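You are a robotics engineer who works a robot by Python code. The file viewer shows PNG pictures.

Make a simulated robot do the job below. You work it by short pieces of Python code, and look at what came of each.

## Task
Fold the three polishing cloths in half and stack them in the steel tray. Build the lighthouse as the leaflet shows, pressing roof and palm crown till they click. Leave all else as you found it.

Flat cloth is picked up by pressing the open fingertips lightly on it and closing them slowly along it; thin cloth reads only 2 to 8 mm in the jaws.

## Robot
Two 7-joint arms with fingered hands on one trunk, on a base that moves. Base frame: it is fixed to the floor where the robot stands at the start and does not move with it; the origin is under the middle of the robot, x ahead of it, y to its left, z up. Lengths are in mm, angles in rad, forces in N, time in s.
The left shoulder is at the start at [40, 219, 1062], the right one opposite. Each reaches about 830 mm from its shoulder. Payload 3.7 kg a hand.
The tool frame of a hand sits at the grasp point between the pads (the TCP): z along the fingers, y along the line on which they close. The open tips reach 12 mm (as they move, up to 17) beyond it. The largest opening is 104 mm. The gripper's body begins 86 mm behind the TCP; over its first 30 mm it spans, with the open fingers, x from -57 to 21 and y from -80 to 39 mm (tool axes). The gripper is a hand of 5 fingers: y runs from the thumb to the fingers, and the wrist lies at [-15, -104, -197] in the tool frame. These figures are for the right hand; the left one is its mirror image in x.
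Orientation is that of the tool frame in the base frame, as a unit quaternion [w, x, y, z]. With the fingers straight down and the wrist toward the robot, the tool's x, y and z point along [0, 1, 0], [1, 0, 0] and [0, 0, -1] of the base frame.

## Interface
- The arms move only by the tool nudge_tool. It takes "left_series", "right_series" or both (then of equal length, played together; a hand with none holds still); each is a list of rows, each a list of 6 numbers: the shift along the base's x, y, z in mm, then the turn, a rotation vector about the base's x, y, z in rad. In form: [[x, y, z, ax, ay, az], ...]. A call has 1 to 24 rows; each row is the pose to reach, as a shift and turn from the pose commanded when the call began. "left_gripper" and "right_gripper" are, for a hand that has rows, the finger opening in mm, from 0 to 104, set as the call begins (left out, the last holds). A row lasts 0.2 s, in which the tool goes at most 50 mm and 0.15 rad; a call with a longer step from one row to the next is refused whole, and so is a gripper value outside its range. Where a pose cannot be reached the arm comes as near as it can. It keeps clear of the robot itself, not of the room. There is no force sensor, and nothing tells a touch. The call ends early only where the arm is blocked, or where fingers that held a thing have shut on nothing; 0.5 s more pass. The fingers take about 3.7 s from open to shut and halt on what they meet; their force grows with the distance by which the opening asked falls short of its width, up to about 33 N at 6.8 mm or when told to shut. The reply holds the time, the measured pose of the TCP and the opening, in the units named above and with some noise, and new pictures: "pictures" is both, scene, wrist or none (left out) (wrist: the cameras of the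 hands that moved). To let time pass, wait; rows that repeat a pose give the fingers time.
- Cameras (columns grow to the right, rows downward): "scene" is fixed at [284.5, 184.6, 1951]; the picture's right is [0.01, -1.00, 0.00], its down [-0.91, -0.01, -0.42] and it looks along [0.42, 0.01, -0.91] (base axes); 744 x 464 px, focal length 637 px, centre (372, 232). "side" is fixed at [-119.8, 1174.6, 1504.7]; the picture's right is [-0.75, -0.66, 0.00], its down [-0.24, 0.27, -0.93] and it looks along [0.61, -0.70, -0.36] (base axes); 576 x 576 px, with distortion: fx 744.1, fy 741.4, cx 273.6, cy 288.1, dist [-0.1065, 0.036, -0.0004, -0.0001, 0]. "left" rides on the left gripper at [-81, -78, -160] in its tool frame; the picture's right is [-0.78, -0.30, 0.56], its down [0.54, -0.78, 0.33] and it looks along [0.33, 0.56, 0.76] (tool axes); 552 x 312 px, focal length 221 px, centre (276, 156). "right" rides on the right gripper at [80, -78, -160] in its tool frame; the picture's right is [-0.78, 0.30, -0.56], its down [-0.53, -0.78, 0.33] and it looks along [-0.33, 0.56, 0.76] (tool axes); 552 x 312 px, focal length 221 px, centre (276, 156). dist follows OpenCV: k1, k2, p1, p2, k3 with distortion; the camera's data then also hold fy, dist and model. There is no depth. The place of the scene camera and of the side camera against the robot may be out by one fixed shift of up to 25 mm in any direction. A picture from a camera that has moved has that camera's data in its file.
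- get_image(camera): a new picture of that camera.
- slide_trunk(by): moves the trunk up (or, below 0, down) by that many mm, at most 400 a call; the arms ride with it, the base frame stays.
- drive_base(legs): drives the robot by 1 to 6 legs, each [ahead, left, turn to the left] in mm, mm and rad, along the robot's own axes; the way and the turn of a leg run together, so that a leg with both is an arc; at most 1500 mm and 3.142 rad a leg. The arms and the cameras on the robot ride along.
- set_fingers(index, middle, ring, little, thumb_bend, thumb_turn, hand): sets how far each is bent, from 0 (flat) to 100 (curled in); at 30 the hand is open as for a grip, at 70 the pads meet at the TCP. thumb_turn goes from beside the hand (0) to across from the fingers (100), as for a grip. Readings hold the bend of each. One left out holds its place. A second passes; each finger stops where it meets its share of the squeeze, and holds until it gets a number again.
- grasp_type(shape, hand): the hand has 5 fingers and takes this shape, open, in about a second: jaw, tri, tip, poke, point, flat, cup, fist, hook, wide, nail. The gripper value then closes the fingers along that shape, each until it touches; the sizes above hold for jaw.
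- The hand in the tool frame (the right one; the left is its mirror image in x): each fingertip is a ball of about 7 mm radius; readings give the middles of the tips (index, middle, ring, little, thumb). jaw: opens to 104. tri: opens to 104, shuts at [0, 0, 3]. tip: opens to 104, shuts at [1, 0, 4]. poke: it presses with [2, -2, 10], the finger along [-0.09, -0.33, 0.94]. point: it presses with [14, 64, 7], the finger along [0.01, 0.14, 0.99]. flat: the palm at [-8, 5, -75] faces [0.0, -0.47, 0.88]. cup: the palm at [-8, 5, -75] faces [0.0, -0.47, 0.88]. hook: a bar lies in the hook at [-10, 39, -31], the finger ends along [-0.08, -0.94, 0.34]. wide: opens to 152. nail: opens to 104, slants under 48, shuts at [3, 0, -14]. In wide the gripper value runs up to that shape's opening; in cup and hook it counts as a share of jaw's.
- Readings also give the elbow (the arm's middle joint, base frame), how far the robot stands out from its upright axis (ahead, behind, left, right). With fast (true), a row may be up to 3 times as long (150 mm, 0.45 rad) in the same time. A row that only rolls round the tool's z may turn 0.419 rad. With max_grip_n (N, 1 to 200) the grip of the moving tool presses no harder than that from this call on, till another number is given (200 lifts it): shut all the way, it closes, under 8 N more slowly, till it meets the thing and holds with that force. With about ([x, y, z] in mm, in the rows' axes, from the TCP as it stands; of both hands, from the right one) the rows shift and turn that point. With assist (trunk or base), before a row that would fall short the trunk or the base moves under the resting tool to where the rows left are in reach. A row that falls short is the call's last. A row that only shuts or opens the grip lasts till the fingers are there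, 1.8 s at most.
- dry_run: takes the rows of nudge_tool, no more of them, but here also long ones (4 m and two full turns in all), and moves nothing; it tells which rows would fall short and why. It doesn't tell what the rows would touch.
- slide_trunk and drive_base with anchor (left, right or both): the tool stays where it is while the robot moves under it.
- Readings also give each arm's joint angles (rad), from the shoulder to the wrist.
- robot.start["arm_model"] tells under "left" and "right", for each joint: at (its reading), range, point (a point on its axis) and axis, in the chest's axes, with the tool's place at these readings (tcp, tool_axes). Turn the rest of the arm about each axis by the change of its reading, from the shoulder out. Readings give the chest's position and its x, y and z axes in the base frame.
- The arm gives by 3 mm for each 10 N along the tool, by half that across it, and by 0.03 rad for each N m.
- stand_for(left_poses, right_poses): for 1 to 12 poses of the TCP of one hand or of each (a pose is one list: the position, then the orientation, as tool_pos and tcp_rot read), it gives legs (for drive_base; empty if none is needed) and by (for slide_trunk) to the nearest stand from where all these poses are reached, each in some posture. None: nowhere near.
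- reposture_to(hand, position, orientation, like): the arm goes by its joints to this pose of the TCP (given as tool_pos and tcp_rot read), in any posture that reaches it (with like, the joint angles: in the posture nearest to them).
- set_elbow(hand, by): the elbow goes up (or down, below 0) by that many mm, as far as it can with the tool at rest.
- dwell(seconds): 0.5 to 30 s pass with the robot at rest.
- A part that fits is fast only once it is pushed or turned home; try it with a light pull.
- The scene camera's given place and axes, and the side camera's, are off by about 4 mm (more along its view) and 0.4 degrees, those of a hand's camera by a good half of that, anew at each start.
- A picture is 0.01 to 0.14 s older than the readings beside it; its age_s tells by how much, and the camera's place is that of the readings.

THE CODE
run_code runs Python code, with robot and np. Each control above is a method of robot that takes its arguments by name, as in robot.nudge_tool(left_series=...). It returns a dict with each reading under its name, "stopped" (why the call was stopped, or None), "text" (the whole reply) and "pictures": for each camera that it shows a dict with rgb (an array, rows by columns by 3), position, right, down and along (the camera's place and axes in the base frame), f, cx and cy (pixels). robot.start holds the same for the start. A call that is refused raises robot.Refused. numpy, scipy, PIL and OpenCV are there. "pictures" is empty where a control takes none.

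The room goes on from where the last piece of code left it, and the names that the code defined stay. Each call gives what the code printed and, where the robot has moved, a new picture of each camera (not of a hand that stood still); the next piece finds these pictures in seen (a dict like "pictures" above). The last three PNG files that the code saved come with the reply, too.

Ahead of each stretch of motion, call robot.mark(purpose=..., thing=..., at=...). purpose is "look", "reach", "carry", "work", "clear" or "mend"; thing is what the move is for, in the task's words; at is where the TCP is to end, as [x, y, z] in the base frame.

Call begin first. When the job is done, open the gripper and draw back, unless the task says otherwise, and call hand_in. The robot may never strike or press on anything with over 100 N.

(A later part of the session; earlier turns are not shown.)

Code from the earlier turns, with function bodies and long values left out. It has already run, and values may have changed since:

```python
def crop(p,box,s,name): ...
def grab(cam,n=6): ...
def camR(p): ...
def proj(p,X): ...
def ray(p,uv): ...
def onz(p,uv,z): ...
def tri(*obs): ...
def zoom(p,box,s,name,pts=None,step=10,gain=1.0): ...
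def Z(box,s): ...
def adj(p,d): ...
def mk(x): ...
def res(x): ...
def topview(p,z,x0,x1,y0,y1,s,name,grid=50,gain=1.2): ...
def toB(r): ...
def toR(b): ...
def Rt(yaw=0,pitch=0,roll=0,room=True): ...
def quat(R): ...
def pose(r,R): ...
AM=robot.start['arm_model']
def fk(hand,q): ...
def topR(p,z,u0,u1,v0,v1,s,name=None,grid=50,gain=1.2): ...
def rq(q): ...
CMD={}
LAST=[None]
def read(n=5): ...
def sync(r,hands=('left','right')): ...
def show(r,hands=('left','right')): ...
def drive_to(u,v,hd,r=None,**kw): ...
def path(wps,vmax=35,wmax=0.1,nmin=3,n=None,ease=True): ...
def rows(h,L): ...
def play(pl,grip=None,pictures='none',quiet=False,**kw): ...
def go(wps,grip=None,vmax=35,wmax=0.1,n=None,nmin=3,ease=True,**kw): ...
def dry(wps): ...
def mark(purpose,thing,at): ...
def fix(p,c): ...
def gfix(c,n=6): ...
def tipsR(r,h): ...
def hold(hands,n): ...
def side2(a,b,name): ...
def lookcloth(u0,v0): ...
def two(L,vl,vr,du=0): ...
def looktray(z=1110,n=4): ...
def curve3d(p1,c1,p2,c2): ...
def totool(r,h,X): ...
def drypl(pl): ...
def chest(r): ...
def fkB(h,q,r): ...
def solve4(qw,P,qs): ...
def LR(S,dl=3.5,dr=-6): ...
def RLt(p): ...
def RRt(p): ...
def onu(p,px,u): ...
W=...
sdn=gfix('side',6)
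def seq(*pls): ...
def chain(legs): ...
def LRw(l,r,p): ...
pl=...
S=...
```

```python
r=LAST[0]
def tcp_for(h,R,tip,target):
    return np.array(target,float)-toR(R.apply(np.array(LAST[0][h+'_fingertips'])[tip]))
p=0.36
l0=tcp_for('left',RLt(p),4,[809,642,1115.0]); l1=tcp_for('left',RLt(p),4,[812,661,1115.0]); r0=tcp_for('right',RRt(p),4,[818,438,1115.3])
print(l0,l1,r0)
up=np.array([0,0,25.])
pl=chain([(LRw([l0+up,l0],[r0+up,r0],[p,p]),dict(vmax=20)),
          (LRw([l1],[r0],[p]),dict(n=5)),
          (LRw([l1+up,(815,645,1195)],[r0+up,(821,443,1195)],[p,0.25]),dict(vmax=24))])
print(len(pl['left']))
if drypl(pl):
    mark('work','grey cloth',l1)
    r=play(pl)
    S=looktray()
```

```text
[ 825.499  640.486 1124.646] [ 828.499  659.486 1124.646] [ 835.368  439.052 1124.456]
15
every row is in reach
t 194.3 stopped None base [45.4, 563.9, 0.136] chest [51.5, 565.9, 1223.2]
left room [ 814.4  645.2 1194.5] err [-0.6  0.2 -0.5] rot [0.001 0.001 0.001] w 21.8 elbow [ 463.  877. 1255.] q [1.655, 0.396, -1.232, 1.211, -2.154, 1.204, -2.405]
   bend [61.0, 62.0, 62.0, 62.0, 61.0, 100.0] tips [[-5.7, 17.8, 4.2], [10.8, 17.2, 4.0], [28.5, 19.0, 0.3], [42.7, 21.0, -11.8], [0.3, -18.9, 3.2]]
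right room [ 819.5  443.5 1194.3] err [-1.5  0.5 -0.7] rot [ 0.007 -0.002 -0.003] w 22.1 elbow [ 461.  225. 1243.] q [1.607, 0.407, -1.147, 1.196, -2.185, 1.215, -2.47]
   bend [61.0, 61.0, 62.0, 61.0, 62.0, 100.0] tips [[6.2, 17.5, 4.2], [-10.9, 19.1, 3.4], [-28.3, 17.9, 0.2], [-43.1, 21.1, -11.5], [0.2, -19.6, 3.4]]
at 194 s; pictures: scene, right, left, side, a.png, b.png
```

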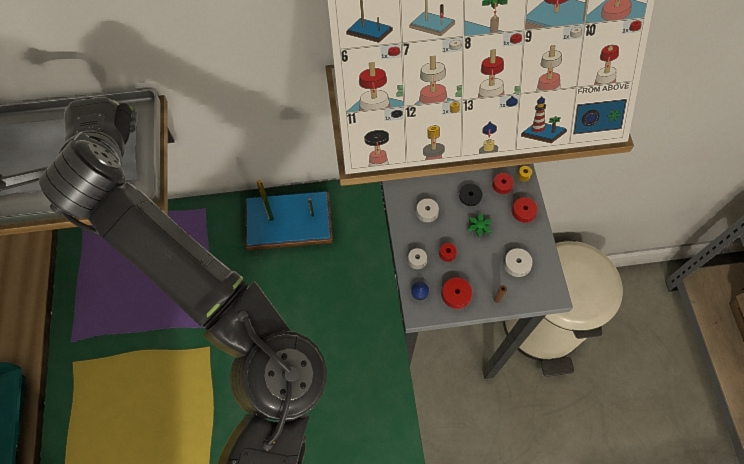

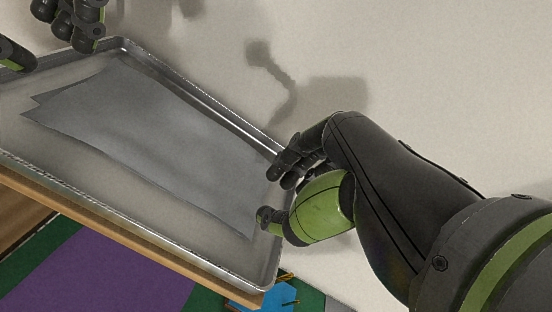

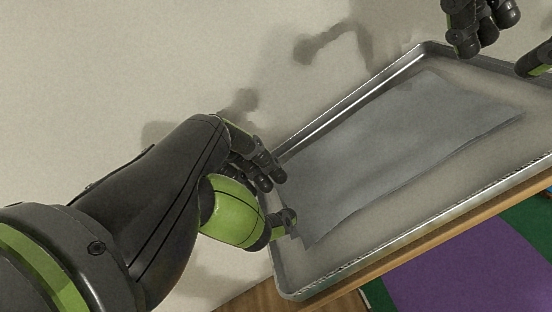

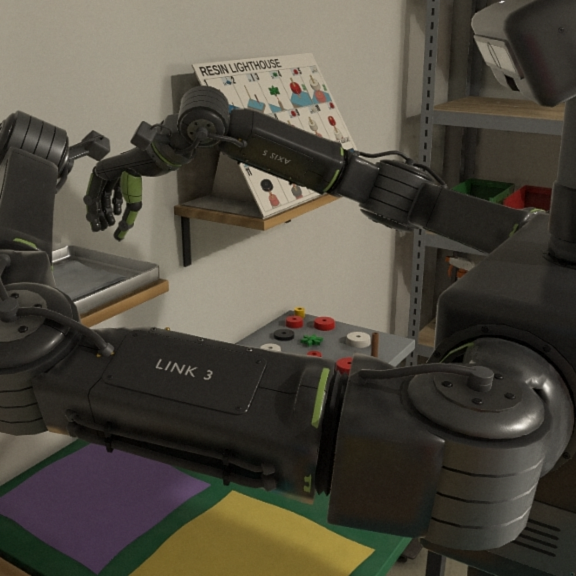

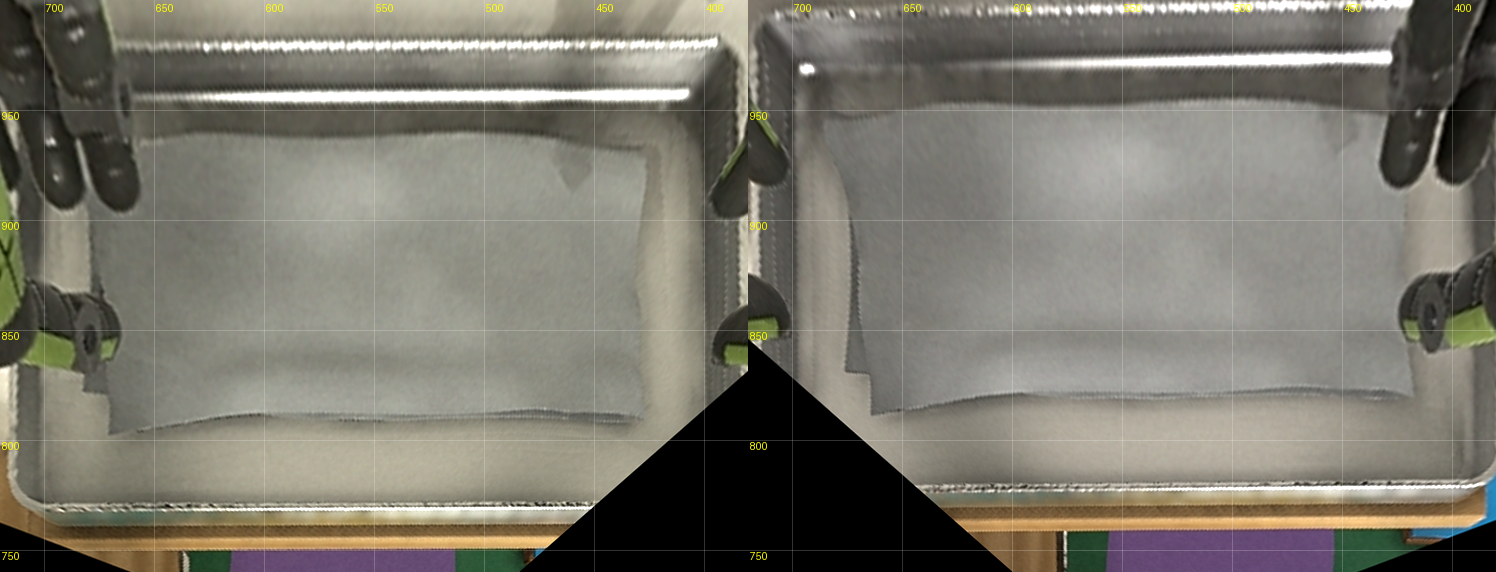

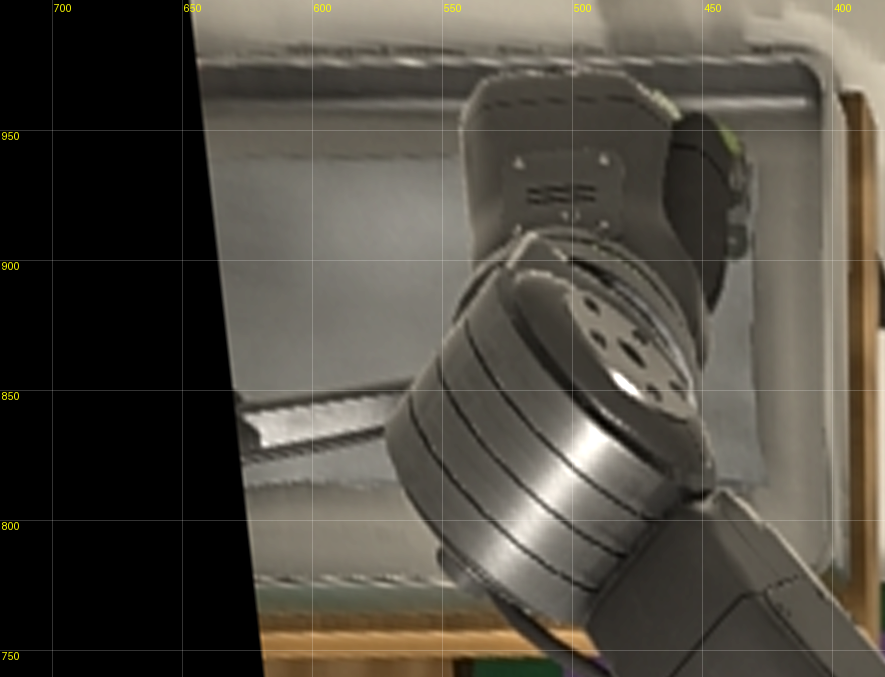

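```python
am=robot.start['arm_model']
print(am['left'] if not isinstance(am['left'],dict) else {k:v for k,v in am['left'].items()})
print(robot.start['chest position'], {k:v for k,v in LAST[0].items() if k not in('pictures','text')})
for p in (1.0,1.2,1.4):
    lp=[pose([350,622,782],RLt(p)),pose([350,622,760],RLt(p)),pose([430,622,790],RLt(0.45))]
    rp=[pose([350,422,782],RRt(p)),pose([350,422,760],RRt(p)),pose([430,422,790],RRt(0.45))]
    try:
        o=robot.stand_for(left_poses=lp,right_poses=rp); print(p,o['text'])
    except Exception as e: print(p,e)
```

```text
{'at': [1.06186, 0.74229, -0.61366, 1.85179, 0.85224, -1.73521, 0.64682], 'range': [[-1.15192, 2.96706], [-0.40143, 2.56563], [-2.56563, 2.56563], [0.03491, 2.51327], [-2.86234, 2.86234], [-2.00713, 2.00713], [-3.00197, 3.00197]], 'point': [[37.7, 150.1, 0.7], [37.7, 218.6, 0.8], [99.1, 282.9, -33.2], [256.9, 424.6, -102.0], [323.0, 379.4, -49.4], [428.4, 260.8, 70.9], [461.4, 260.6, 26.9]], 'axis': [[0.0, -1.0, -0.0005], [0.4853, -0.0005, 0.8743], [-0.6443, -0.6761, 0.3573], [0.2036, -0.6021, -0.772], [-0.5296, 0.5955, -0.6041], [-0.4858, -0.7967, -0.3596], [-0.5993, 0.0042, 0.8005]], 'slides': [False, False, False, False, False, False, False], 'tcp': [532.2, 245.0, -126.7], 'tool_axes': [[0.0042, 1.0, -0.0021], [1.0, -0.0042, -0.0031], [-0.0031, -0.002, -1.0]]}
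[2.2, 0.6, 1061.6] {'stopped': None, 'time': 194.3, 'left_tool_pos': [717.9, 751.1, 1194.5], 'left_tcp_rot': [0.115, 0.691, 0.711, 0.061], 'left_width': 21.8, 'left_shape': 'jaw', 'left_bend': [61.0, 62.0, 62.0, 62.0, 61.0, 100.0], 'left_fingertips': [[-5.7, 17.8, 4.2], [10.8, 17.2, 4.0], [28.5, 19.0, 0.3], [42.7, 21.0, -11.8], [0.3, -18.9, 3.2]], 'left_joint angles': [1.655, 0.396, -1.232, 1.211, -2.154, 1.204, -2.405], 'left_elbow': [338.1, 932.1, 1255.1], 'right_tool_pos': [750.7, 552.0, 1194.3], 'right_tcp_rot': [0.043, 0.61, 0.781, 0.126], 'right_width': 22.1, 'right_shape': 'jaw', 'right_bend': [61.0, 61.0, 62.0, 61.0, 62.0, 100.0], 'right_fingertips': [[6.2, 17.5, 4.2], [-10.9, 19.1, 3.4], [-28.3, 17.9, 0.2], [-43.1, 21.1, -11.5], [0.2, -19.6, 3.4]], 'right_joint angles': [1.607, 0.407, -1.147, 1.196, -2.185, 1.215, -2.47], 'right_elbow': [426.0, 285.9, 1243.0], "left joints allow a turn about the tool's z of": [0.349, -1.222], "right joints allow a turn about the tool's z of": [1.222, -0.349], 'trunk travel left (down, up)': [-464.0, 8.0], 'robot x, y, heading': [45.4, 563.9, 0.136], 'stands out': [740.0, 300.0, 400.0, 400.0], 'chest position': [51.5, 565.9, 1223.2], 'chest axes': [[0.9908, 0.1356, -0.004], [-0.1356, 0.9908, 0.0], [0.004, 0.0005, 1.0]]}
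1.0 legs: []
by: 0.0
1.2 legs: []
by: -100.0
1.4 legs: []
by: -100.0
at 194 s; pictures: scene, side
```

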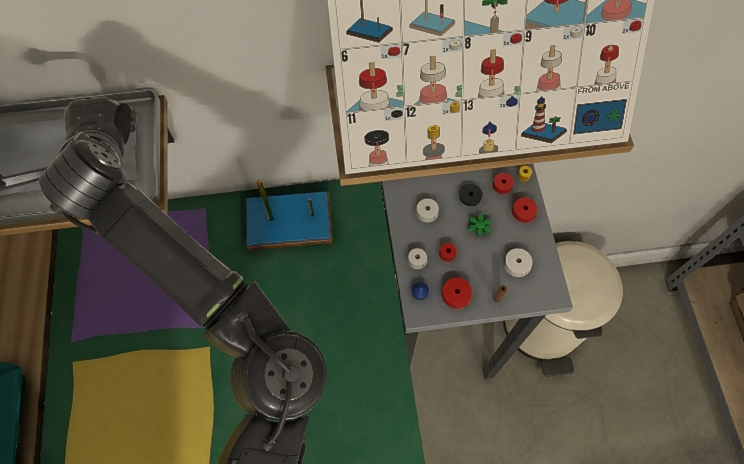

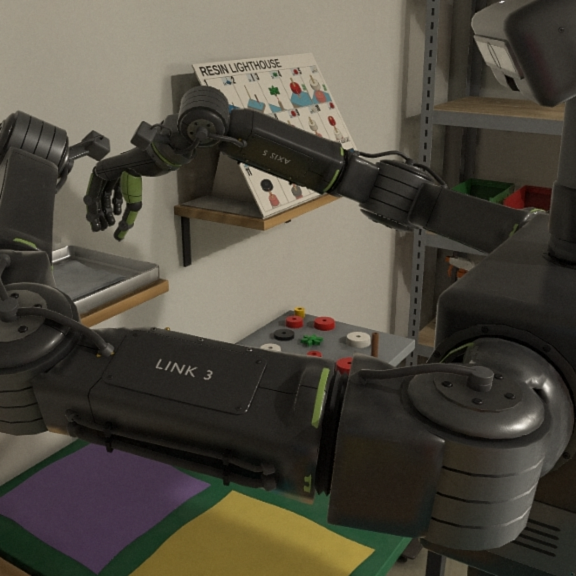

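```python
def ik(h,q0,p,R,r,qpref=None,it=60):
    q=np.array(q0,float); lim=np.array(AM[h]['range'])
    for _ in range(it):
        pp,RR,pts=fkB(h,q,r); e=np.r_[(p-pp)/300,(R*RR.inv()).as_rotvec()]
        J=np.zeros((6,7))
        for i in range(7):
            d=q.copy(); d[i]+=1e-4; p2,R2,_=fkB(h,d,r); J[:,i]=np.r_[(p2-pp)/300,(R2*RR.inv()).as_rotvec()]/1e-4
        Jp=J.T@np.linalg.inv(J@J.T+1e-4*np.eye(6)); dq=Jp@e
        q=q+dq*min(1,0.3/max(1e-9,np.abs(dq).max()))
        if np.linalg.norm(e)<1e-4: break
    return q
for du,dz in [(223,0),(223,100),(223,200),(150,0),(150,100),(300,100)]:
    L=[(430+du,900+dz,0.4),(425+du,795+dz,0.45),(378+du,795+dz,0.45),(330+du,800+dz,0.9),(345+du,765+dz,1.2),(350+du,785+dz,1.2),(400+du,950+dz,0.8),(450+du,1100+dz,0.5)]
    W=two(L,622,422)
    pl={h:[(toB(x),R) for x,R in W[h]] for h in W}
    o=robot.dry_run(left_series=rows('left',pl['left']),right_series=rows('right',pl['right']))
    print(du,dz,o['text'][:500])
```

```text
223 0 left hand would fall short: row 1, 2, 3, 4, 5, 6, 7, 8 (row 1: joint 5 at its end (1 is at the shoulder); short by 62.0 mm and 0.035 rad; another posture of the arm reaches the last pose; with assist the robot looks for a place from which the rows are in reach)
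right hand would fall short: row 1, 2, 3, 4, 5, 6, 7, 8 (row 1: joint 5 at its end (1 is at the shoulder); short by 70.0 mm and 0.035 rad; another posture of the arm reaches the last pose; with assist the robot looks for a place from whic
223 100 left hand would fall short: row 2, 3, 4, 5, 6, 7, 8 (row 2: joint 3, 5 at its end (1 is at the shoulder); short by 83.0 mm and 0.052 rad; another posture of the arm reaches the last pose; with assist the robot looks for a place from which the rows are in reach)
right hand would fall short: row 2, 3, 4, 5, 6, 7, 8 (row 2: joint 5 at its end (1 is at the shoulder); short by 104.0 mm and 0.052 rad; another posture of the arm reaches the last pose; with assist the robot looks for a place from which 
223 200 left hand would fall short: row 4, 5, 6, 7 (row 4: joint 3, 5 at its end (1 is at the shoulder); short by 48.0 mm and 0.454 rad; another posture of the arm reaches the last pose; with assist the robot looks for a place from which the rows are in reach)
right hand would fall short: row 2, 3, 4, 5, 6, 7 (row 2: joint 5 at its end (1 is at the shoulder); short by 23.0 mm and 0.017 rad; another posture of the arm reaches the last pose; with assist the robot looks for a place from which the rows are 
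150 0 left hand would fall short: row 1, 2, 3, 4, 5, 6, 7, 8 (row 1: joint 5 at its end (1 is at the shoulder); short by 89.0 mm and 0.035 rad; another posture of the arm reaches the last pose; with assist the robot looks for a place from which the rows are in reach)
right hand would fall short: row 1, 2, 3, 4, 5, 6, 7, 8 (row 1: joint 5 at its end (1 is at the shoulder); short by 101.0 mm and 0.035 rad; another posture of the arm reaches the last pose; with assist the robot looks for a place from whi
150 100 left hand would fall short: row 2, 3, 4, 5, 6, 7 (row 2: joint 3, 5 at its end (1 is at the shoulder); short by 83.0 mm and 0.052 rad; another posture of the arm reaches the last pose; with assist the robot looks for a place from which the rows are in reach)
right hand would fall short: row 1, 2, 3, 4, 5, 6, 7, 8 (row 1: joint 5 at its end (1 is at the shoulder); short by 21.0 mm and 0.017 rad; another posture of the arm reaches the last pose; with assist the robot looks for a place from which t
300 100 left hand would fall short: row 2, 3, 4, 5, 6, 7, 8 (row 2: joint 5 at its end (1 is at the shoulder); short by 68.0 mm and 0.035 rad; another posture of the arm reaches the last pose; with assist the robot looks for a place from which the rows are in reach)
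right hand would fall short: row 2, 3, 4, 5, 6, 7, 8 (row 2: joint 5 at its end (1 is at the shoulder); short by 75.0 mm and 0.035 rad; another posture of the arm reaches the last pose; with assist the robot looks for a place from which the
at 194 s; pictures: scene, side
```

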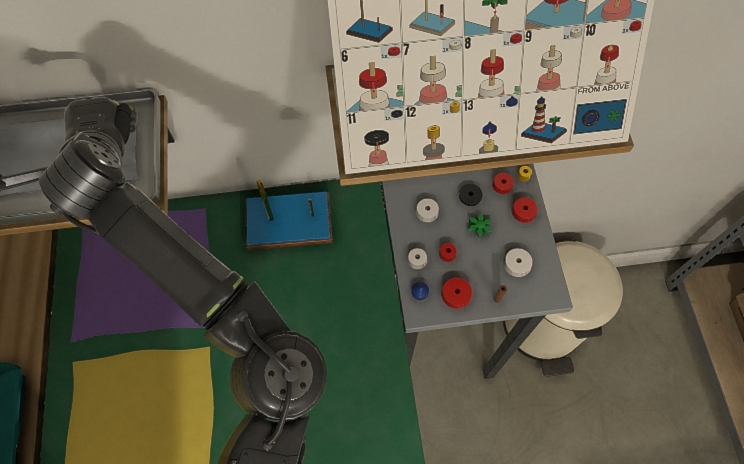

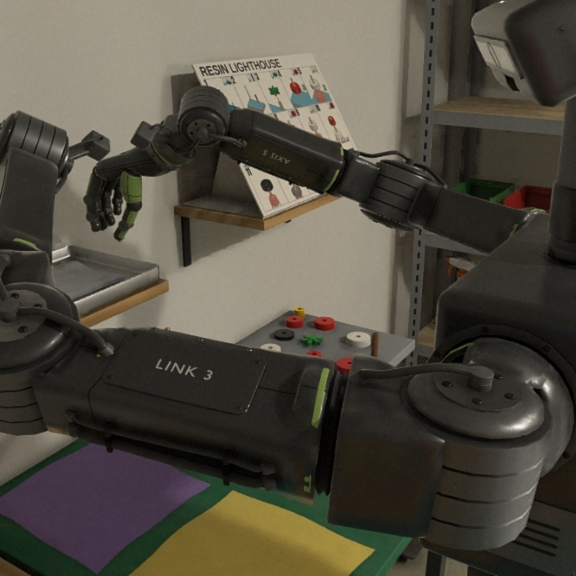

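```python
def jac(h,q,r):
    pp,RR,pts=fkB(h,q,r); J=np.zeros((6,7))
    for i in range(7):
        d=q.copy(); d[i]+=1e-4; p2,R2,_=fkB(h,d,r); J[:,i]=np.r_[(p2-pp)/300,(R2*RR.inv()).as_rotvec()]/1e-4
    return J
def family(h,q0,p,R,r,step=0.08,n=25):
    lim=np.array(AM[h]['range']); q=ik(h,q0,p,R,r); out=[q]
    for sg in (1,-1):
        qq=q.copy(); prev=None
        for k in range(n):
            nv=np.linalg.svd(jac(h,qq,r))[2][-1]
            if prev is None: nv=nv*sg*np.sign(nv[2])
            elif nv@prev<0: nv=-nv
            prev=nv; qq=ik(h,qq+step*nv,p,R,r,it=6)
            out=out+[qq] if sg>0 else [qq]+out
    return out
def marg(h,q):
    lim=np.array(AM[h]['range']); return np.minimum(q-lim[:,0],lim[:,1]-q)
r=LAST[0]
np.set_printoptions(precision=2,suppress=True,linewidth=200)
for h,v,RR in (('left',622,RLt),('right',422,RRt)):
    q=np.array(r[h+'_joint angles']); q[4]+=np.pi; q[5]*=-1; q[6]+=np.pi
    for (u,z,p) in [(700,1150,0.35),(580,1000,0.4),(450,880,0.45),(440,790,0.45),(378,790,0.45),(340,790,0.8),(348,765,1.1)]:
        q=ik(h,q,toB([u,v,z]),RR(p),r); pts=toR(fkB(h,q,r)[2])
        print(h,(u,z,p),q,'m',marg(h,q).min().round(2),'elbow',pts[3].round(0),'wrist',pts[5].round(0))
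    for qq in family(h,q,toB([348,v,765]),RR(1.1),r,0.15,10)[::2]:
        pts=toR(fkB(h,qq,r)[2]); print('    ',qq,'m',marg(h,qq).min().round(2),'elbow',pts[3].round(0))
```

```text
left (700, 1150, 0.35) [ 1.54  0.6  -1.29  1.88  0.75 -1.35  1.19] m 0.63 elbow [ 440.  934. 1221.] wrist [ 539.  669. 1298.]
left (580, 1000, 0.4) [ 1.2   0.71 -1.53  2.33  0.19 -1.49  1.56] m 0.18 elbow [ 405.  962. 1133.] wrist [ 411.  669. 1139.]
left (450, 880, 0.45) [ 0.81  0.66 -1.92  2.4  -0.53 -1.68  1.76] m 0.12 elbow [ 352.  951. 1037.] wrist [ 274.  669. 1011.]
left (440, 790, 0.45) [ 0.69  0.62 -2.    2.12 -0.67 -1.55  1.93] m 0.4 elbow [ 332.  940. 1010.] wrist [264. 669. 921.]
left (378, 790, 0.45) [ 0.57  0.59 -2.08  2.17 -0.81 -1.69  1.92] m 0.31 elbow [307. 935. 989.] wrist [202. 669. 921.]
left (340, 790, 0.8) [ 0.4   0.48 -2.2   1.9  -1.26 -1.91  2.01] m 0.09 elbow [268. 905. 953.] wrist [130. 667. 851.]
left (348, 765, 1.1) [ 0.31  0.36 -2.18  1.48 -1.43 -2.02  2.19] m -0.02 elbow [248. 869. 932.] wrist [128. 663. 760.]
     [ 0.62 -0.1  -2.9   1.48 -0.49 -2.52  2.63] m -0.51 elbow [334. 737. 956.]
     [ 0.59 -0.01 -2.79  1.48 -0.71 -2.46  2.49] m -0.46 elbow [328. 763. 950.]
     [ 0.55  0.09 -2.66  1.48 -0.91 -2.38  2.37] m -0.38 elbow [317. 791. 944.]
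     [ 0.49  0.19 -2.52  1.48 -1.1  -2.28  2.28] m -0.27 elbow [300. 820. 939.]
     [ 0.41  0.28 -2.36  1.48 -1.28 -2.16  2.22] m -0.15 elbow [277. 846. 935.]
     [ 0.31  0.36 -2.18  1.48 -1.43 -2.02  2.19] m -0.02 elbow [248. 869. 932.]
     [ 0.19  0.42 -1.99  1.48 -1.57 -1.89  2.18] m 0.11 elbow [216. 885. 931.]
     [ 0.07  0.46 -1.8   1.48 -1.7  -1.76  2.19] m 0.24 elbow [182. 896. 931.]
     [-0.06  0.48 -1.6   1.48 -1.83 -1.64  2.21] m 0.37 elbow [148. 900. 933.]
     [-0.2   0.47 -1.4   1.48 -1.96 -1.52  2.25] m 0.49 elbow [113. 897. 937.]
     [-0.32  0.44 -1.2   1.48 -2.09 -1.4   2.31] m 0.6 elbow [ 80. 889. 941.]
right (700, 1150, 0.35) [ 1.44  0.75 -1.16  1.92  0.78 -1.31  1.05] m 0.59 elbow [ 410.  131. 1200.] wrist [ 539.  376. 1298.]
right (580, 1000, 0.4) [ 1.04  0.93 -1.35  2.39  0.2  -1.32  1.42] m 0.13 elbow [ 344.   90. 1123.] wrist [ 411.  375. 1139.]
right (450, 880, 0.45) [ 0.55  0.96 -1.66  2.46 -0.62 -1.4   1.67] m 0.05 elbow [ 268.   85. 1054.] wrist [ 274.  375. 1010.]
right (440, 790, 0.45) [ 0.44  0.88 -1.71  2.17 -0.81 -1.29  1.86] m 0.35 elbow [ 255.  101. 1026.] wrist [264. 375. 920.]
right (378, 790, 0.45) [ 0.31  0.89 -1.79  2.22 -0.98 -1.4   1.88] m 0.29 elbow [ 227.   99. 1018.] wrist [202. 375. 920.]
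right (340, 790, 0.8) [ 0.14  0.78 -1.86  1.95 -1.49 -1.62  2.07] m 0.39 elbow [192. 124. 986.] wrist [130. 377. 851.]
right (348, 765, 1.1) [ 0.09  0.61 -1.83  1.53 -1.7  -1.79  2.28] m 0.21 elbow [185. 167. 953.] wrist [128. 381. 760.]
     [ 0.58  0.22 -2.72  1.53 -0.95 -2.41  2.46] m -0.41 elbow [321. 272. 953.]
     [ 0.52  0.32 -2.58  1.53 -1.14 -2.3   2.37] m -0.3 elbow [303. 242. 951.]
     [ 0.44  0.42 -2.41  1.53 -1.3  -2.18  2.31] m -0.17 elbow [278. 216. 951.]
     [ 0.34  0.51 -2.23  1.53 -1.45 -2.05  2.28] m -0.04 elbow [250. 193. 951.]
     [ 0.22  0.57 -2.03  1.53 -1.58 -1.92  2.28] m 0.09 elbow [218. 177. 952.]
     [ 0.09  0.61 -1.83  1.53 -1.7  -1.79  2.28] m 0.21 elbow [185. 167. 953.]
     [-0.04  0.63 -1.62  1.53 -1.81 -1.67  2.31] m 0.33 elbow [152. 163. 956.]
     [-0.18  0.62 -1.42  1.53 -1.93 -1.56  2.34] m 0.45 elbow [119. 165. 959.]
     [-0.32  0.6  -1.21  1.53 -2.05 -1.45  2.39] m 0.56 elbow [ 87. 172. 962.]
     [-0.44  0.54 -1.02  1.53 -2.18 -1.34  2.46] m 0.55 elbow [ 55. 184. 966.]
     [-0.55  0.47 -0.83  1.53 -2.33 -1.24  2.54] m 0.46 elbow [ 26. 203. 970.]
at 194 s; pictures: none, as the robot has not moved
```

```python
def handpts(h,q,r):
    p,R,pts=fkB(h,q,r); sx=1 if h=='right' else -1
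    loc=np.array([[0,0,10],[sx*-45,25,-10],[0,50,-45],[0,-50,-50],[sx*80,-78,-160],[sx*-15,-20,-110]])
    return toR(p+R.apply(loc)),toR(pts)
r=LAST[0]
QT={}
for h,v,RR in (('left',640,RLt),('right',404,RRt)):
    q0=np.array(r[h+'_joint angles'])
    q1=ik(h,[0.6,0.8,-1.6,2.3,-0.6,-1.4,1.7],toB([500,v,880]),RR(0.45),r); QT[h]=q1
    print(h,q1)
    for t in np.linspace(0,1,11):
        hp,pts=handpts(h,q0+(q1-q0)*t,r); print('  ',round(t,1),'tcp',hp[0].round(0),'cam',hp[4].round(0),'wrist',pts[5].round(0),'elbow',pts[3].round(0))
```

```text
left [ 0.65  0.77 -1.58  2.33 -0.46 -1.42  1.6 ]
   0.0 tcp [ 815.  644. 1188.] cam [ 690.  590. 1339.] wrist [ 667.  690. 1361.] elbow [ 466.  876. 1255.]
   0.1 tcp [ 787.  557. 1157.] cam [ 685.  585. 1331.] wrist [ 659.  684. 1304.] elbow [ 463.  887. 1225.]
   0.2 tcp [ 745.  493. 1151.] cam [ 686.  604. 1311.] wrist [ 644.  678. 1249.] elbow [ 457.  898. 1195.]
   0.3 tcp [ 707.  461. 1161.] cam [ 692.  636. 1264.] wrist [ 621.  674. 1197.] elbow [ 448.  909. 1166.]
   0.4 tcp [ 685.  459. 1171.] cam [ 689.  662. 1185.] wrist [ 591.  671. 1149.] elbow [ 435.  920. 1139.]
   0.5 tcp [ 678.  480. 1162.] cam [ 659.  670. 1090.] wrist [ 554.  669. 1106.] elbow [ 420.  930. 1115.]
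   0.6 tcp [ 675.  513. 1126.] cam [ 595.  656. 1006.] wrist [ 513.  670. 1070.] elbow [ 402.  941. 1092.]
   0.7 tcp [ 663.  547. 1066.] cam [512. 628. 957.] wrist [ 468.  672. 1042.] elbow [ 382.  951. 1073.]
   0.8 tcp [630. 579. 995.] cam [433. 600. 950.] wrist [ 420.  675. 1023.] elbow [ 360.  960. 1056.]
   0.9 tcp [576. 608. 927.] cam [379. 583. 971.] wrist [ 372.  680. 1012.] elbow [ 337.  970. 1042.]
   1.0 tcp [504. 639. 871.] cam [353. 586. 996.] wrist [ 324.  687. 1011.] elbow [ 313.  979. 1032.]
right [ 0.66  1.01 -1.59  2.37 -0.48 -1.24  1.69]
   0.0 tcp [ 820.  443. 1186.] cam [ 695.  497. 1337.] wrist [ 672.  396. 1358.] elbow [ 464.  224. 1242.]
   0.1 tcp [ 798.  516. 1158.] cam [ 693.  492. 1331.] wrist [ 664.  395. 1304.] elbow [ 457.  207. 1213.]
   0.2 tcp [ 763.  569. 1150.] cam [ 695.  465. 1311.] wrist [ 649.  393. 1250.] elbow [ 447.  190. 1186.]
   0.3 tcp [ 730.  594. 1154.] cam [ 701.  426. 1264.] wrist [ 626.  391. 1198.] elbow [ 433.  173. 1161.]
   0.4 tcp [ 707.  593. 1156.] cam [ 696.  392. 1186.] wrist [ 597.  388. 1150.] elbow [ 416.  157. 1139.]
   0.5 tcp [ 697.  570. 1143.] cam [ 664.  376. 1090.] wrist [ 560.  385. 1107.] elbow [ 397.  141. 1119.]
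   0.6 tcp [ 688.  536. 1106.] cam [ 600.  384. 1003.] wrist [ 519.  380. 1070.] elbow [ 375.  127. 1103.]
   0.7 tcp [ 668.  500. 1049.] cam [514. 410. 951.] wrist [ 472.  375. 1041.] elbow [ 352.  112. 1091.]
   0.8 tcp [631. 467. 983.] cam [433. 440. 943.] wrist [ 423.  370. 1022.] elbow [ 328.   99. 1082.]
   0.9 tcp [575. 437. 920.] cam [378. 459. 966.] wrist [ 373.  364. 1011.] elbow [ 303.   87. 1078.]
   1.0 tcp [504. 405. 871.] cam [353. 458. 996.] wrist [ 324.  357. 1010.] elbow [ 278.   75. 1077.]
at 194 s; pictures: none, as the robot has not moved
```

```python
pl=path(LRw([(680,710,1185)],[(680,345,1185)],[0.35]),vmax=42)
assert drypl(pl)
mark('clear','grey cloth',[680,710,1185])
r=play(pl)
for h,v,RR in (('left',630,RLt),('right',414,RRt)):
    q0=np.array(r[h+'_joint angles'])
    q1=ik(h,[0.6,0.8,-1.6,2.3,-0.6,-1.4,1.7],toB([490,v,865]),RR(0.45),r); QT[h]=q1
    print(h,q1)
    for t in np.linspace(0,1,11):
        hp,pts=handpts(h,q0+(q1-q0)*t,r); print('  ',round(t,1),'tcp',hp[0].round(0),'cam',hp[4].round(0),'wrist',pts[5].round(0),'elbow',pts[3].round(0))
```

```text
every row is in reach
t 196.0 stopped None base [45.4, 563.9, 0.136] chest [49.4, 565.5, 1223.4]
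left room [ 679.3  710.2 1184.5] err [-0.7  0.2 -0.5] rot [ 0. -0.  0.] w 21.8 elbow [ 386.  999. 1231.] q [1.569, 0.857, -1.189, 1.984, -2.224, 1.318, -2.105]
   bend [61.0, 62.0, 62.0, 62.0, 61.0, 100.0] tips [[-5.7, 17.8, 4.2], [10.8, 17.2, 4.0], [28.5, 19.0, 0.3], [42.7, 21.0, -11.8], [0.3, -18.9, 3.2]]
right room [ 679.3  344.5 1183.3] err [-0.7 -0.5 -1.7] rot [0. 0. 0.] w 22.1 elbow [ 356.   81. 1214.] q [1.466, 0.974, -1.063, 1.977, -2.168, 1.262, -2.248]
   bend [61.0, 61.0, 62.0, 61.0, 62.0, 100.0] tips [[6.2, 17.5, 4.2], [-10.9, 19.1, 3.4], [-28.3, 17.9, 0.2], [-43.1, 21.1, -11.5], [0.2, -19.6, 3.4]]
left [ 0.61  0.73 -1.61  2.29 -0.51 -1.43  1.62]
   0.0 tcp [ 681.  709. 1176.] cam [ 542.  655. 1315.] wrist [ 516.  756. 1334.] elbow [ 387.  999. 1231.]
   0.1 tcp [ 641.  615. 1139.] cam [ 541.  645. 1313.] wrist [ 519.  744. 1288.] elbow [ 390.  996. 1209.]
   0.2 tcp [ 592.  543. 1133.] cam [ 556.  655. 1299.] wrist [ 515.  734. 1242.] elbow [ 390.  993. 1186.]
   0.3 tcp [ 557.  502. 1151.] cam [ 579.  674. 1256.] wrist [ 506.  724. 1199.] elbow [ 388.  990. 1164.]
   0.4 tcp [ 548.  489. 1170.] cam [ 589.  688. 1182.] wrist [ 490.  714. 1157.] elbow [ 383.  987. 1141.]
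   0.5 tcp [ 562.  498. 1170.] cam [ 570.  686. 1092.] wrist [ 470.  706. 1119.] elbow [ 376.  984. 1118.]
   0.6 tcp [ 583.  519. 1140.] cam [ 518.  667. 1015.] wrist [ 445.  699. 1085.] elbow [ 367.  981. 1097.]
   0.7 tcp [ 595.  545. 1081.] cam [449. 636. 972.] wrist [ 416.  692. 1055.] elbow [ 356.  978. 1076.]
   0.8 tcp [ 586.  572. 1005.] cam [389. 604. 964.] wrist [ 385.  686. 1030.] elbow [ 342.  975. 1056.]
   0.9 tcp [551. 599. 926.] cam [354. 582. 974.] wrist [ 350.  681. 1010.] elbow [ 326.  972. 1037.]
   1.0 tcp [494. 629. 856.] cam [343. 576. 981.] wrist [314. 677. 996.] elbow [ 308.  969. 1020.]
right [ 0.62  0.97 -1.62  2.34 -0.53 -1.27  1.71]
   0.0 tcp [ 680.  345. 1175.] cam [ 541.  397. 1314.] wrist [ 515.  297. 1332.] elbow [ 356.   81. 1213.]
   0.1 tcp [ 650.  434. 1143.] cam [ 545.  406. 1314.] wrist [ 518.  308. 1286.] elbow [ 355.   81. 1196.]
   0.2 tcp [ 612.  501. 1137.] cam [ 560.  392. 1300.] wrist [ 515.  318. 1241.] elbow [ 352.   81. 1179.]
   0.3 tcp [ 585.  540. 1148.] cam [ 582.  368. 1257.] wrist [ 505.  327. 1198.] elbow [ 348.   82. 1162.]
   0.4 tcp [ 578.  551. 1159.] cam [ 592.  349. 1182.] wrist [ 490.  335. 1157.] elbow [ 342.   82. 1145.]
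   0.5 tcp [ 587.  541. 1151.] cam [ 572.  348. 1091.] wrist [ 470.  343. 1119.] elbow [ 335.   83. 1129.]
   0.6 tcp [ 600.  520. 1117.] cam [ 519.  366. 1011.] wrist [ 445.  350. 1084.] elbow [ 326.   83. 1114.]
   0.7 tcp [ 603.  494. 1059.] cam [449. 400. 965.] wrist [ 417.  355. 1055.] elbow [ 316.   83. 1100.]
   0.8 tcp [586. 468. 989.] cam [388. 436. 956.] wrist [ 385.  360. 1030.] elbow [ 304.   83. 1086.]
   0.9 tcp [549. 443. 918.] cam [353. 461. 969.] wrist [ 350.  364. 1010.] elbow [ 291.   84. 1074.]
   1.0 tcp [494. 415. 856.] cam [343. 468. 981.] wrist [314. 367. 995.] elbow [ 278.   84. 1063.]
at 196 s; pictures: scene, right, left, side
```

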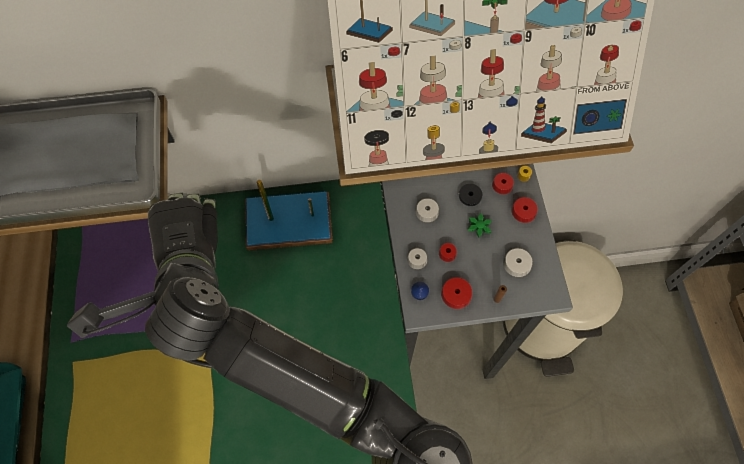

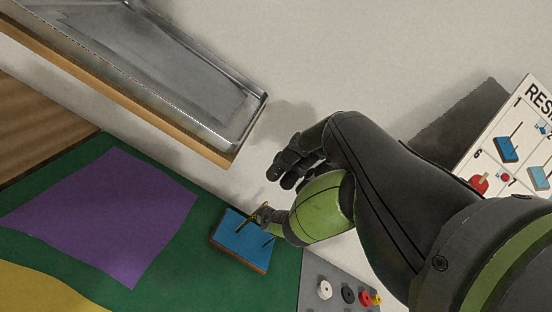

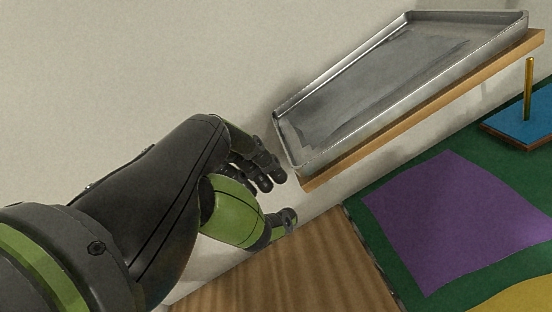

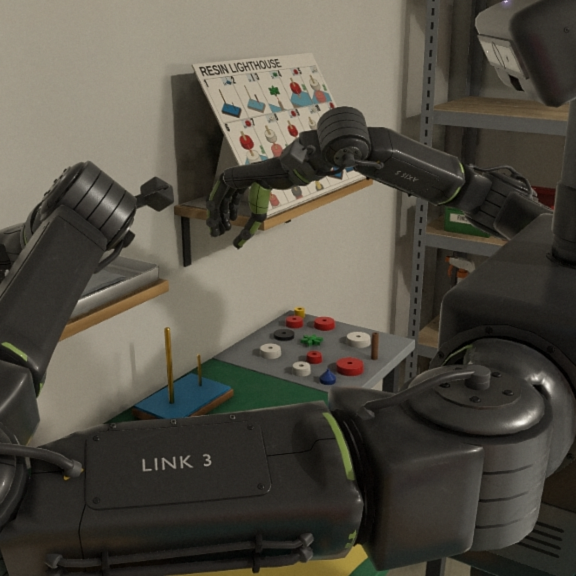

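```python
for h,v,RR in (('left',630,RLt),('right',414,RRt)):
    P=pose([490,v,865],RR(0.45)); mark('reach','yellow cloth',[490,v,865])
    try:
        r=robot.reposture_to(hand=h,position=P[:3],orientation=P[3:],like=[float(x) for x in QT[h]])
    except robot.Refused as e:
        print(h,'refused',e); break
    CMD[h]=(toB([490,v,865]),RR(0.45)); show(r,[h])
    if r['stopped']: break
```

```text
t 200.8 stopped None base [45.4, 563.9, 0.136] chest [48.6, 564.7, 1226.4]
left room [489.2 630.  865.3] err [-0.8 -0.   0.3] rot [0. 0. 0.] w 21.8 elbow [ 293.  969. 1013.] q [0.538, 0.731, -1.532, 2.286, -0.529, -1.403, 1.571]
   bend [61.0, 62.0, 62.0, 62.0, 61.0, 100.0] tips [[-5.7, 17.8, 4.2], [10.8, 17.2, 4.0], [28.5, 19.0, 0.3], [42.7, 21.0, -11.8], [0.3, -18.9, 3.2]]
t 206.4 stopped None base [45.4, 563.9, 0.136] chest [47.6, 564.9, 1226.3]
right room [489.5 413.6 865.1] err [-0.5 -0.4  0.1] rot [-0.  0. -0.] w 22.1 elbow [ 265.   85. 1059.] q [0.545, 0.963, -1.534, 2.337, -0.539, -1.248, 1.67]
   bend [61.0, 61.0, 62.0, 61.0, 62.0, 100.0] tips [[6.2, 17.5, 4.2], [-10.9, 19.1, 3.4], [-28.3, 17.9, 0.2], [-43.1, 21.1, -11.5], [0.2, -19.6, 3.4]]
at 206 s; pictures: scene, right, left, side
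```

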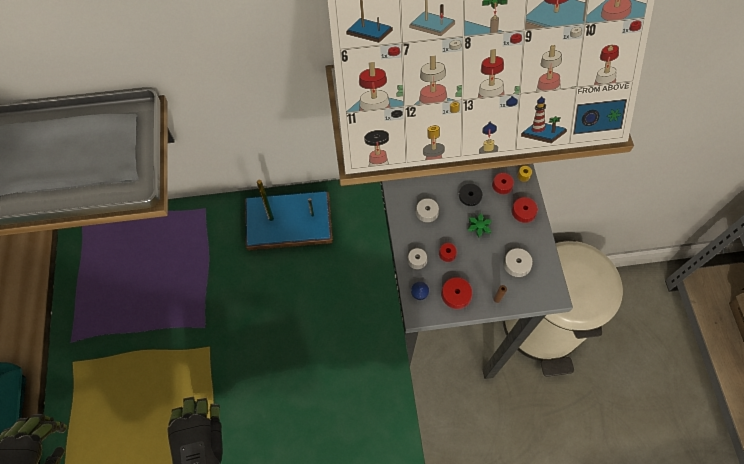

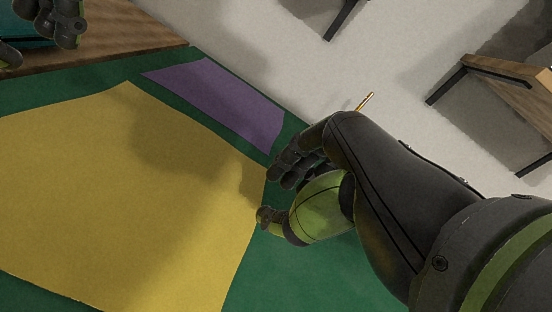

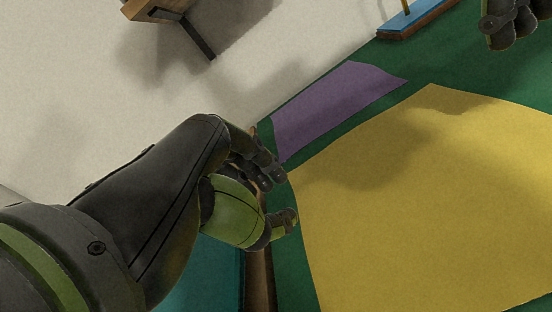

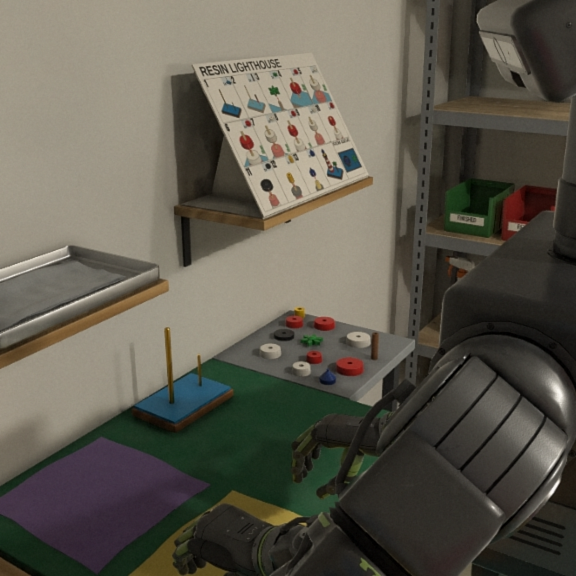

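```python
for du,dz,pp in [(0,0,1.0),(0,0,1.2),(0,60,1.2),(100,0,1.2),(150,0,1.2),(150,100,1.3)]:
    L=[(445+du,790+dz,0.45),(378+du,790+dz,0.45),(335+du,800+dz,0.8),(325+du,765+dz,pp),(352+du,762+dz,pp),(352+du,785+dz,pp),(450+du,900+dz,0.9),(600+du,1150+dz,0.6),(720,1400,0.45),(810,1390,0.5),(920,1225,0.5),(845,1130,0.4)]
    W=two(L,622,422)
    pl={h:[(toB(x),R) for x,R in W[h]] for h in W}
    o=robot.dry_run(left_series=rows('left',pl['left']),right_series=rows('right',pl['right']))
    print(du,dz,pp,o['text'][:600])
lookcloth(340,360)
```

```text
0 0 1.0 left hand would fall short: row 8 (row 8: joint 4 at its end (1 is at the shoulder); short by 154.0 mm and 0.175 rad; another posture of the arm reaches the last pose; with assist the robot looks for a place from which the rows are in reach)
right hand would fall short: row 8, 9, 10 (row 8: joint 4 at its end (1 is at the shoulder); short by 199.0 mm and 0.192 rad; another posture of the arm reaches the last pose; with assist the robot looks for a place from which the rows are in reach)
left fingertips at the last pose, as now bent (base frame): [[770.0, 727.0, 1134.0], [769.0, 744.0, 1132.0],
0 0 1.2 left hand would fall short: row 8 (row 8: joint 4 at its end (1 is at the shoulder); short by 154.0 mm and 0.175 rad; another posture of the arm reaches the last pose; with assist the robot looks for a place from which the rows are in reach)
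right hand would fall short: row 8, 9, 10 (row 8: joint 4 at its end (1 is at the shoulder); short by 199.0 mm and 0.192 rad; another posture of the arm reaches the last pose; with assist the robot looks for a place from which the rows are in reach)
left fingertips at the last pose, as now bent (base frame): [[770.0, 727.0, 1134.0], [769.0, 744.0, 1132.0],
0 60 1.2 left hand would fall short: row 3, 4, 8, 9, 10, 11 (row 3: the arm would meet the robot's body; short by 37.0 mm and 0.279 rad; another posture of the arm reaches the last pose; with assist the robot looks for a place from which the rows are in reach)
right hand would fall short: row 8, 9, 10, 11 (row 8: joint 4 at its end (1 is at the shoulder); short by 275.0 mm and 0.279 rad; another posture of the arm reaches the last pose; with assist the robot looks for a place from which the rows are in reach)
left fingertips at the last pose, as now bent (base frame): [[770.0, 727.0, 1134.0], [769.0, 7
100 0 1.2 every row is in reach
left fingertips at the last pose, as now bent (base frame): [[770.0, 727.0, 1134.0], [769.0, 744.0, 1132.0], [768.0, 761.0, 1135.0], [765.0, 777.0, 1146.0], [735.0, 731.0, 1120.0]]
right fingertips at the last pose, as now bent (base frame): [[795.0, 544.0, 1134.0], [800.0, 528.0, 1133.0], [802.0, 511.0, 1135.0], [804.0, 495.0, 1146.0], [763.0, 531.0, 1120.0]]
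150 0 1.2 every row is in reach
left fingertips at the last pose, as now bent (base frame): [[770.0, 727.0, 1134.0], [769.0, 744.0, 1132.0], [768.0, 761.0, 1135.0], [765.0, 777.0, 1146.0], [735.0, 731.0, 1120.0]]
right fingertips at the last pose, as now bent (base frame): [[795.0, 544.0, 1134.0], [800.0, 528.0, 1133.0], [802.0, 511.0, 1135.0], [804.0, 495.0, 1146.0], [763.0, 531.0, 1120.0]]
150 100 1.3 every row is in reach
left fingertips at the last pose, as now bent (base frame): [[770.0, 727.0, 1134.0], [769.0, 744.0, 1132.0], [768.0, 761.0, 1135.0], [765.0, 777.0, 1146.0], [735.0, 731.0, 1120.0]]
right fingertips at the last pose, as now bent (base frame): [[795.0, 544.0, 1134.0], [800.0, 528.0, 1133.0], [802.0, 511.0, 1135.0], [804.0, 495.0, 1146.0], [763.0, 531.0, 1120.0]]
[[506.2, 622.2, 869.8], [507.5, 638.6, 868.4], [509.7, 656.5, 871.1], [508.0, 671.9, 881.7], [473.5, 631.0, 854.3]]
[[506.3, 421.5, 869.4], [509.4, 404.5, 869.5], [509.0, 386.8, 870.5], [508.6, 371.0, 881.2], [473.3, 412.8, 853.6]]
at 206 s; pictures: scene, side, a.png, b.png
```

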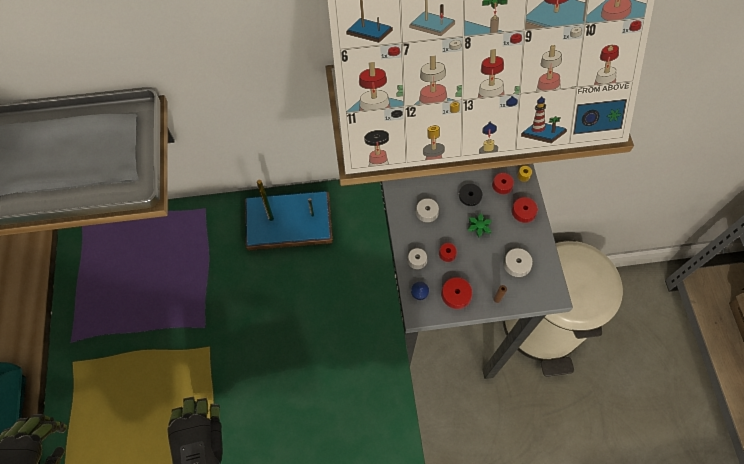

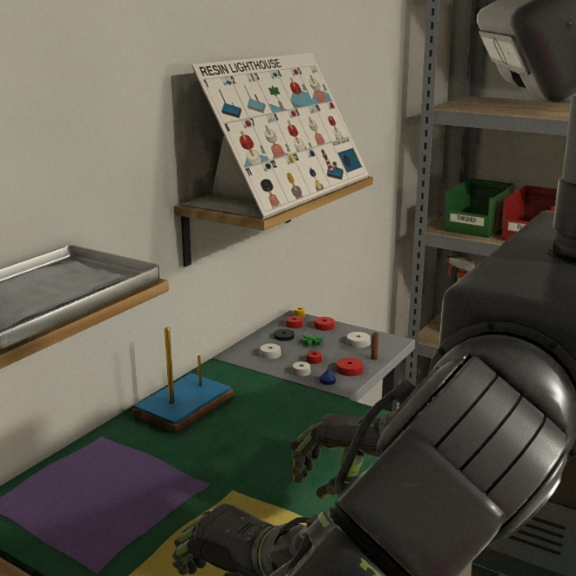

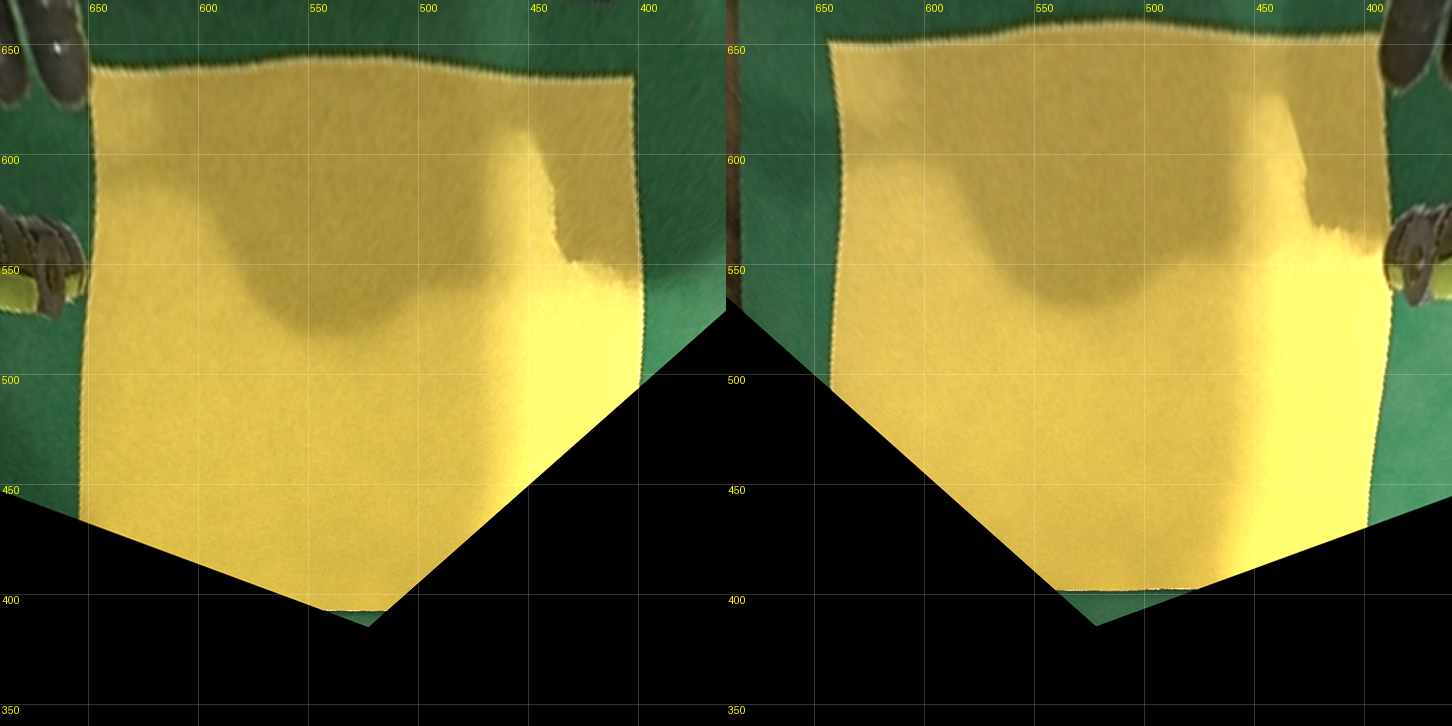

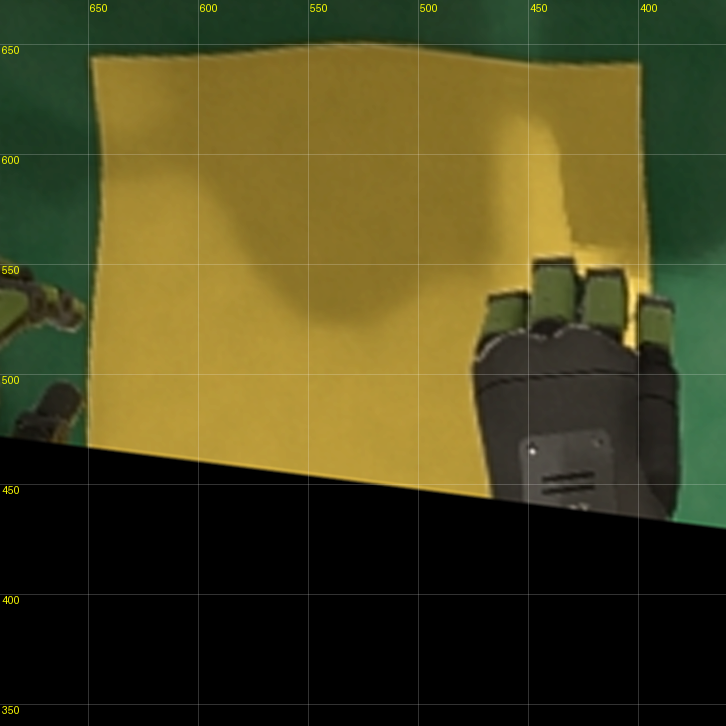

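```python
p=0.45
l0=tcp_for('left',RLt(p),4,[426,628,783.5]); r0=tcp_for('right',RRt(p),4,[432,425,784.5])
up=np.array([4,0,22.])
pl=path(LRw([l0+up,l0],[r0+up,r0],[p,p]),vmax=20)
assert drypl(pl)
mark('reach','yellow cloth',l0)
r=play(pl)
for h in ('left','right'): print(tipsR(r,h)[4])
S={c:grab(c,3) for c in ['left','right']}
side2(topR(S['left'],779.5,320,520,360,690,2.2,gain=1.3),topR(S['right'],779.5,320,520,360,690,2.2,gain=1.3),'a.png')
```

```text
every row is in reach
t 208.0 stopped None base [45.3, 563.9, 0.136] chest [45.2, 564.7, 1227.2]
left room [439.3 626.5 796.8] err [-2.3 -0.2  2.2] rot [ 0. -0.  0.] w 22.1 elbow [260. 960. 990.] q [0.384, 0.695, -1.641, 2.128, -0.773, -1.367, 1.723]
   bend [61.0, 62.0, 62.0, 62.0, 61.0, 100.0] tips [[-5.7, 17.8, 4.2], [10.8, 17.2, 4.0], [28.5, 19.0, 0.3], [42.7, 21.0, -11.8], [0.5, -17.6, 1.9]]
right room [446.2 426.3 798.5] err [-2.   0.5  2.5] rot [ 0. -0.  0.] w 22.5 elbow [ 246.  103. 1026.] q [0.394, 0.874, -1.627, 2.171, -0.785, -1.25, 1.808]
   bend [61.0, 61.0, 62.0, 61.0, 62.0, 100.0] tips [[6.2, 17.5, 4.2], [-10.9, 19.1, 3.4], [-28.3, 17.9, 0.2], [-43.1, 21.1, -11.5], [0.3, -16.9, 3.3]]
[424.34 628.09 787.4 ]
[432.37 425.74 788.22]
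at 208 s; pictures: scene, right, left, side, a.png
```

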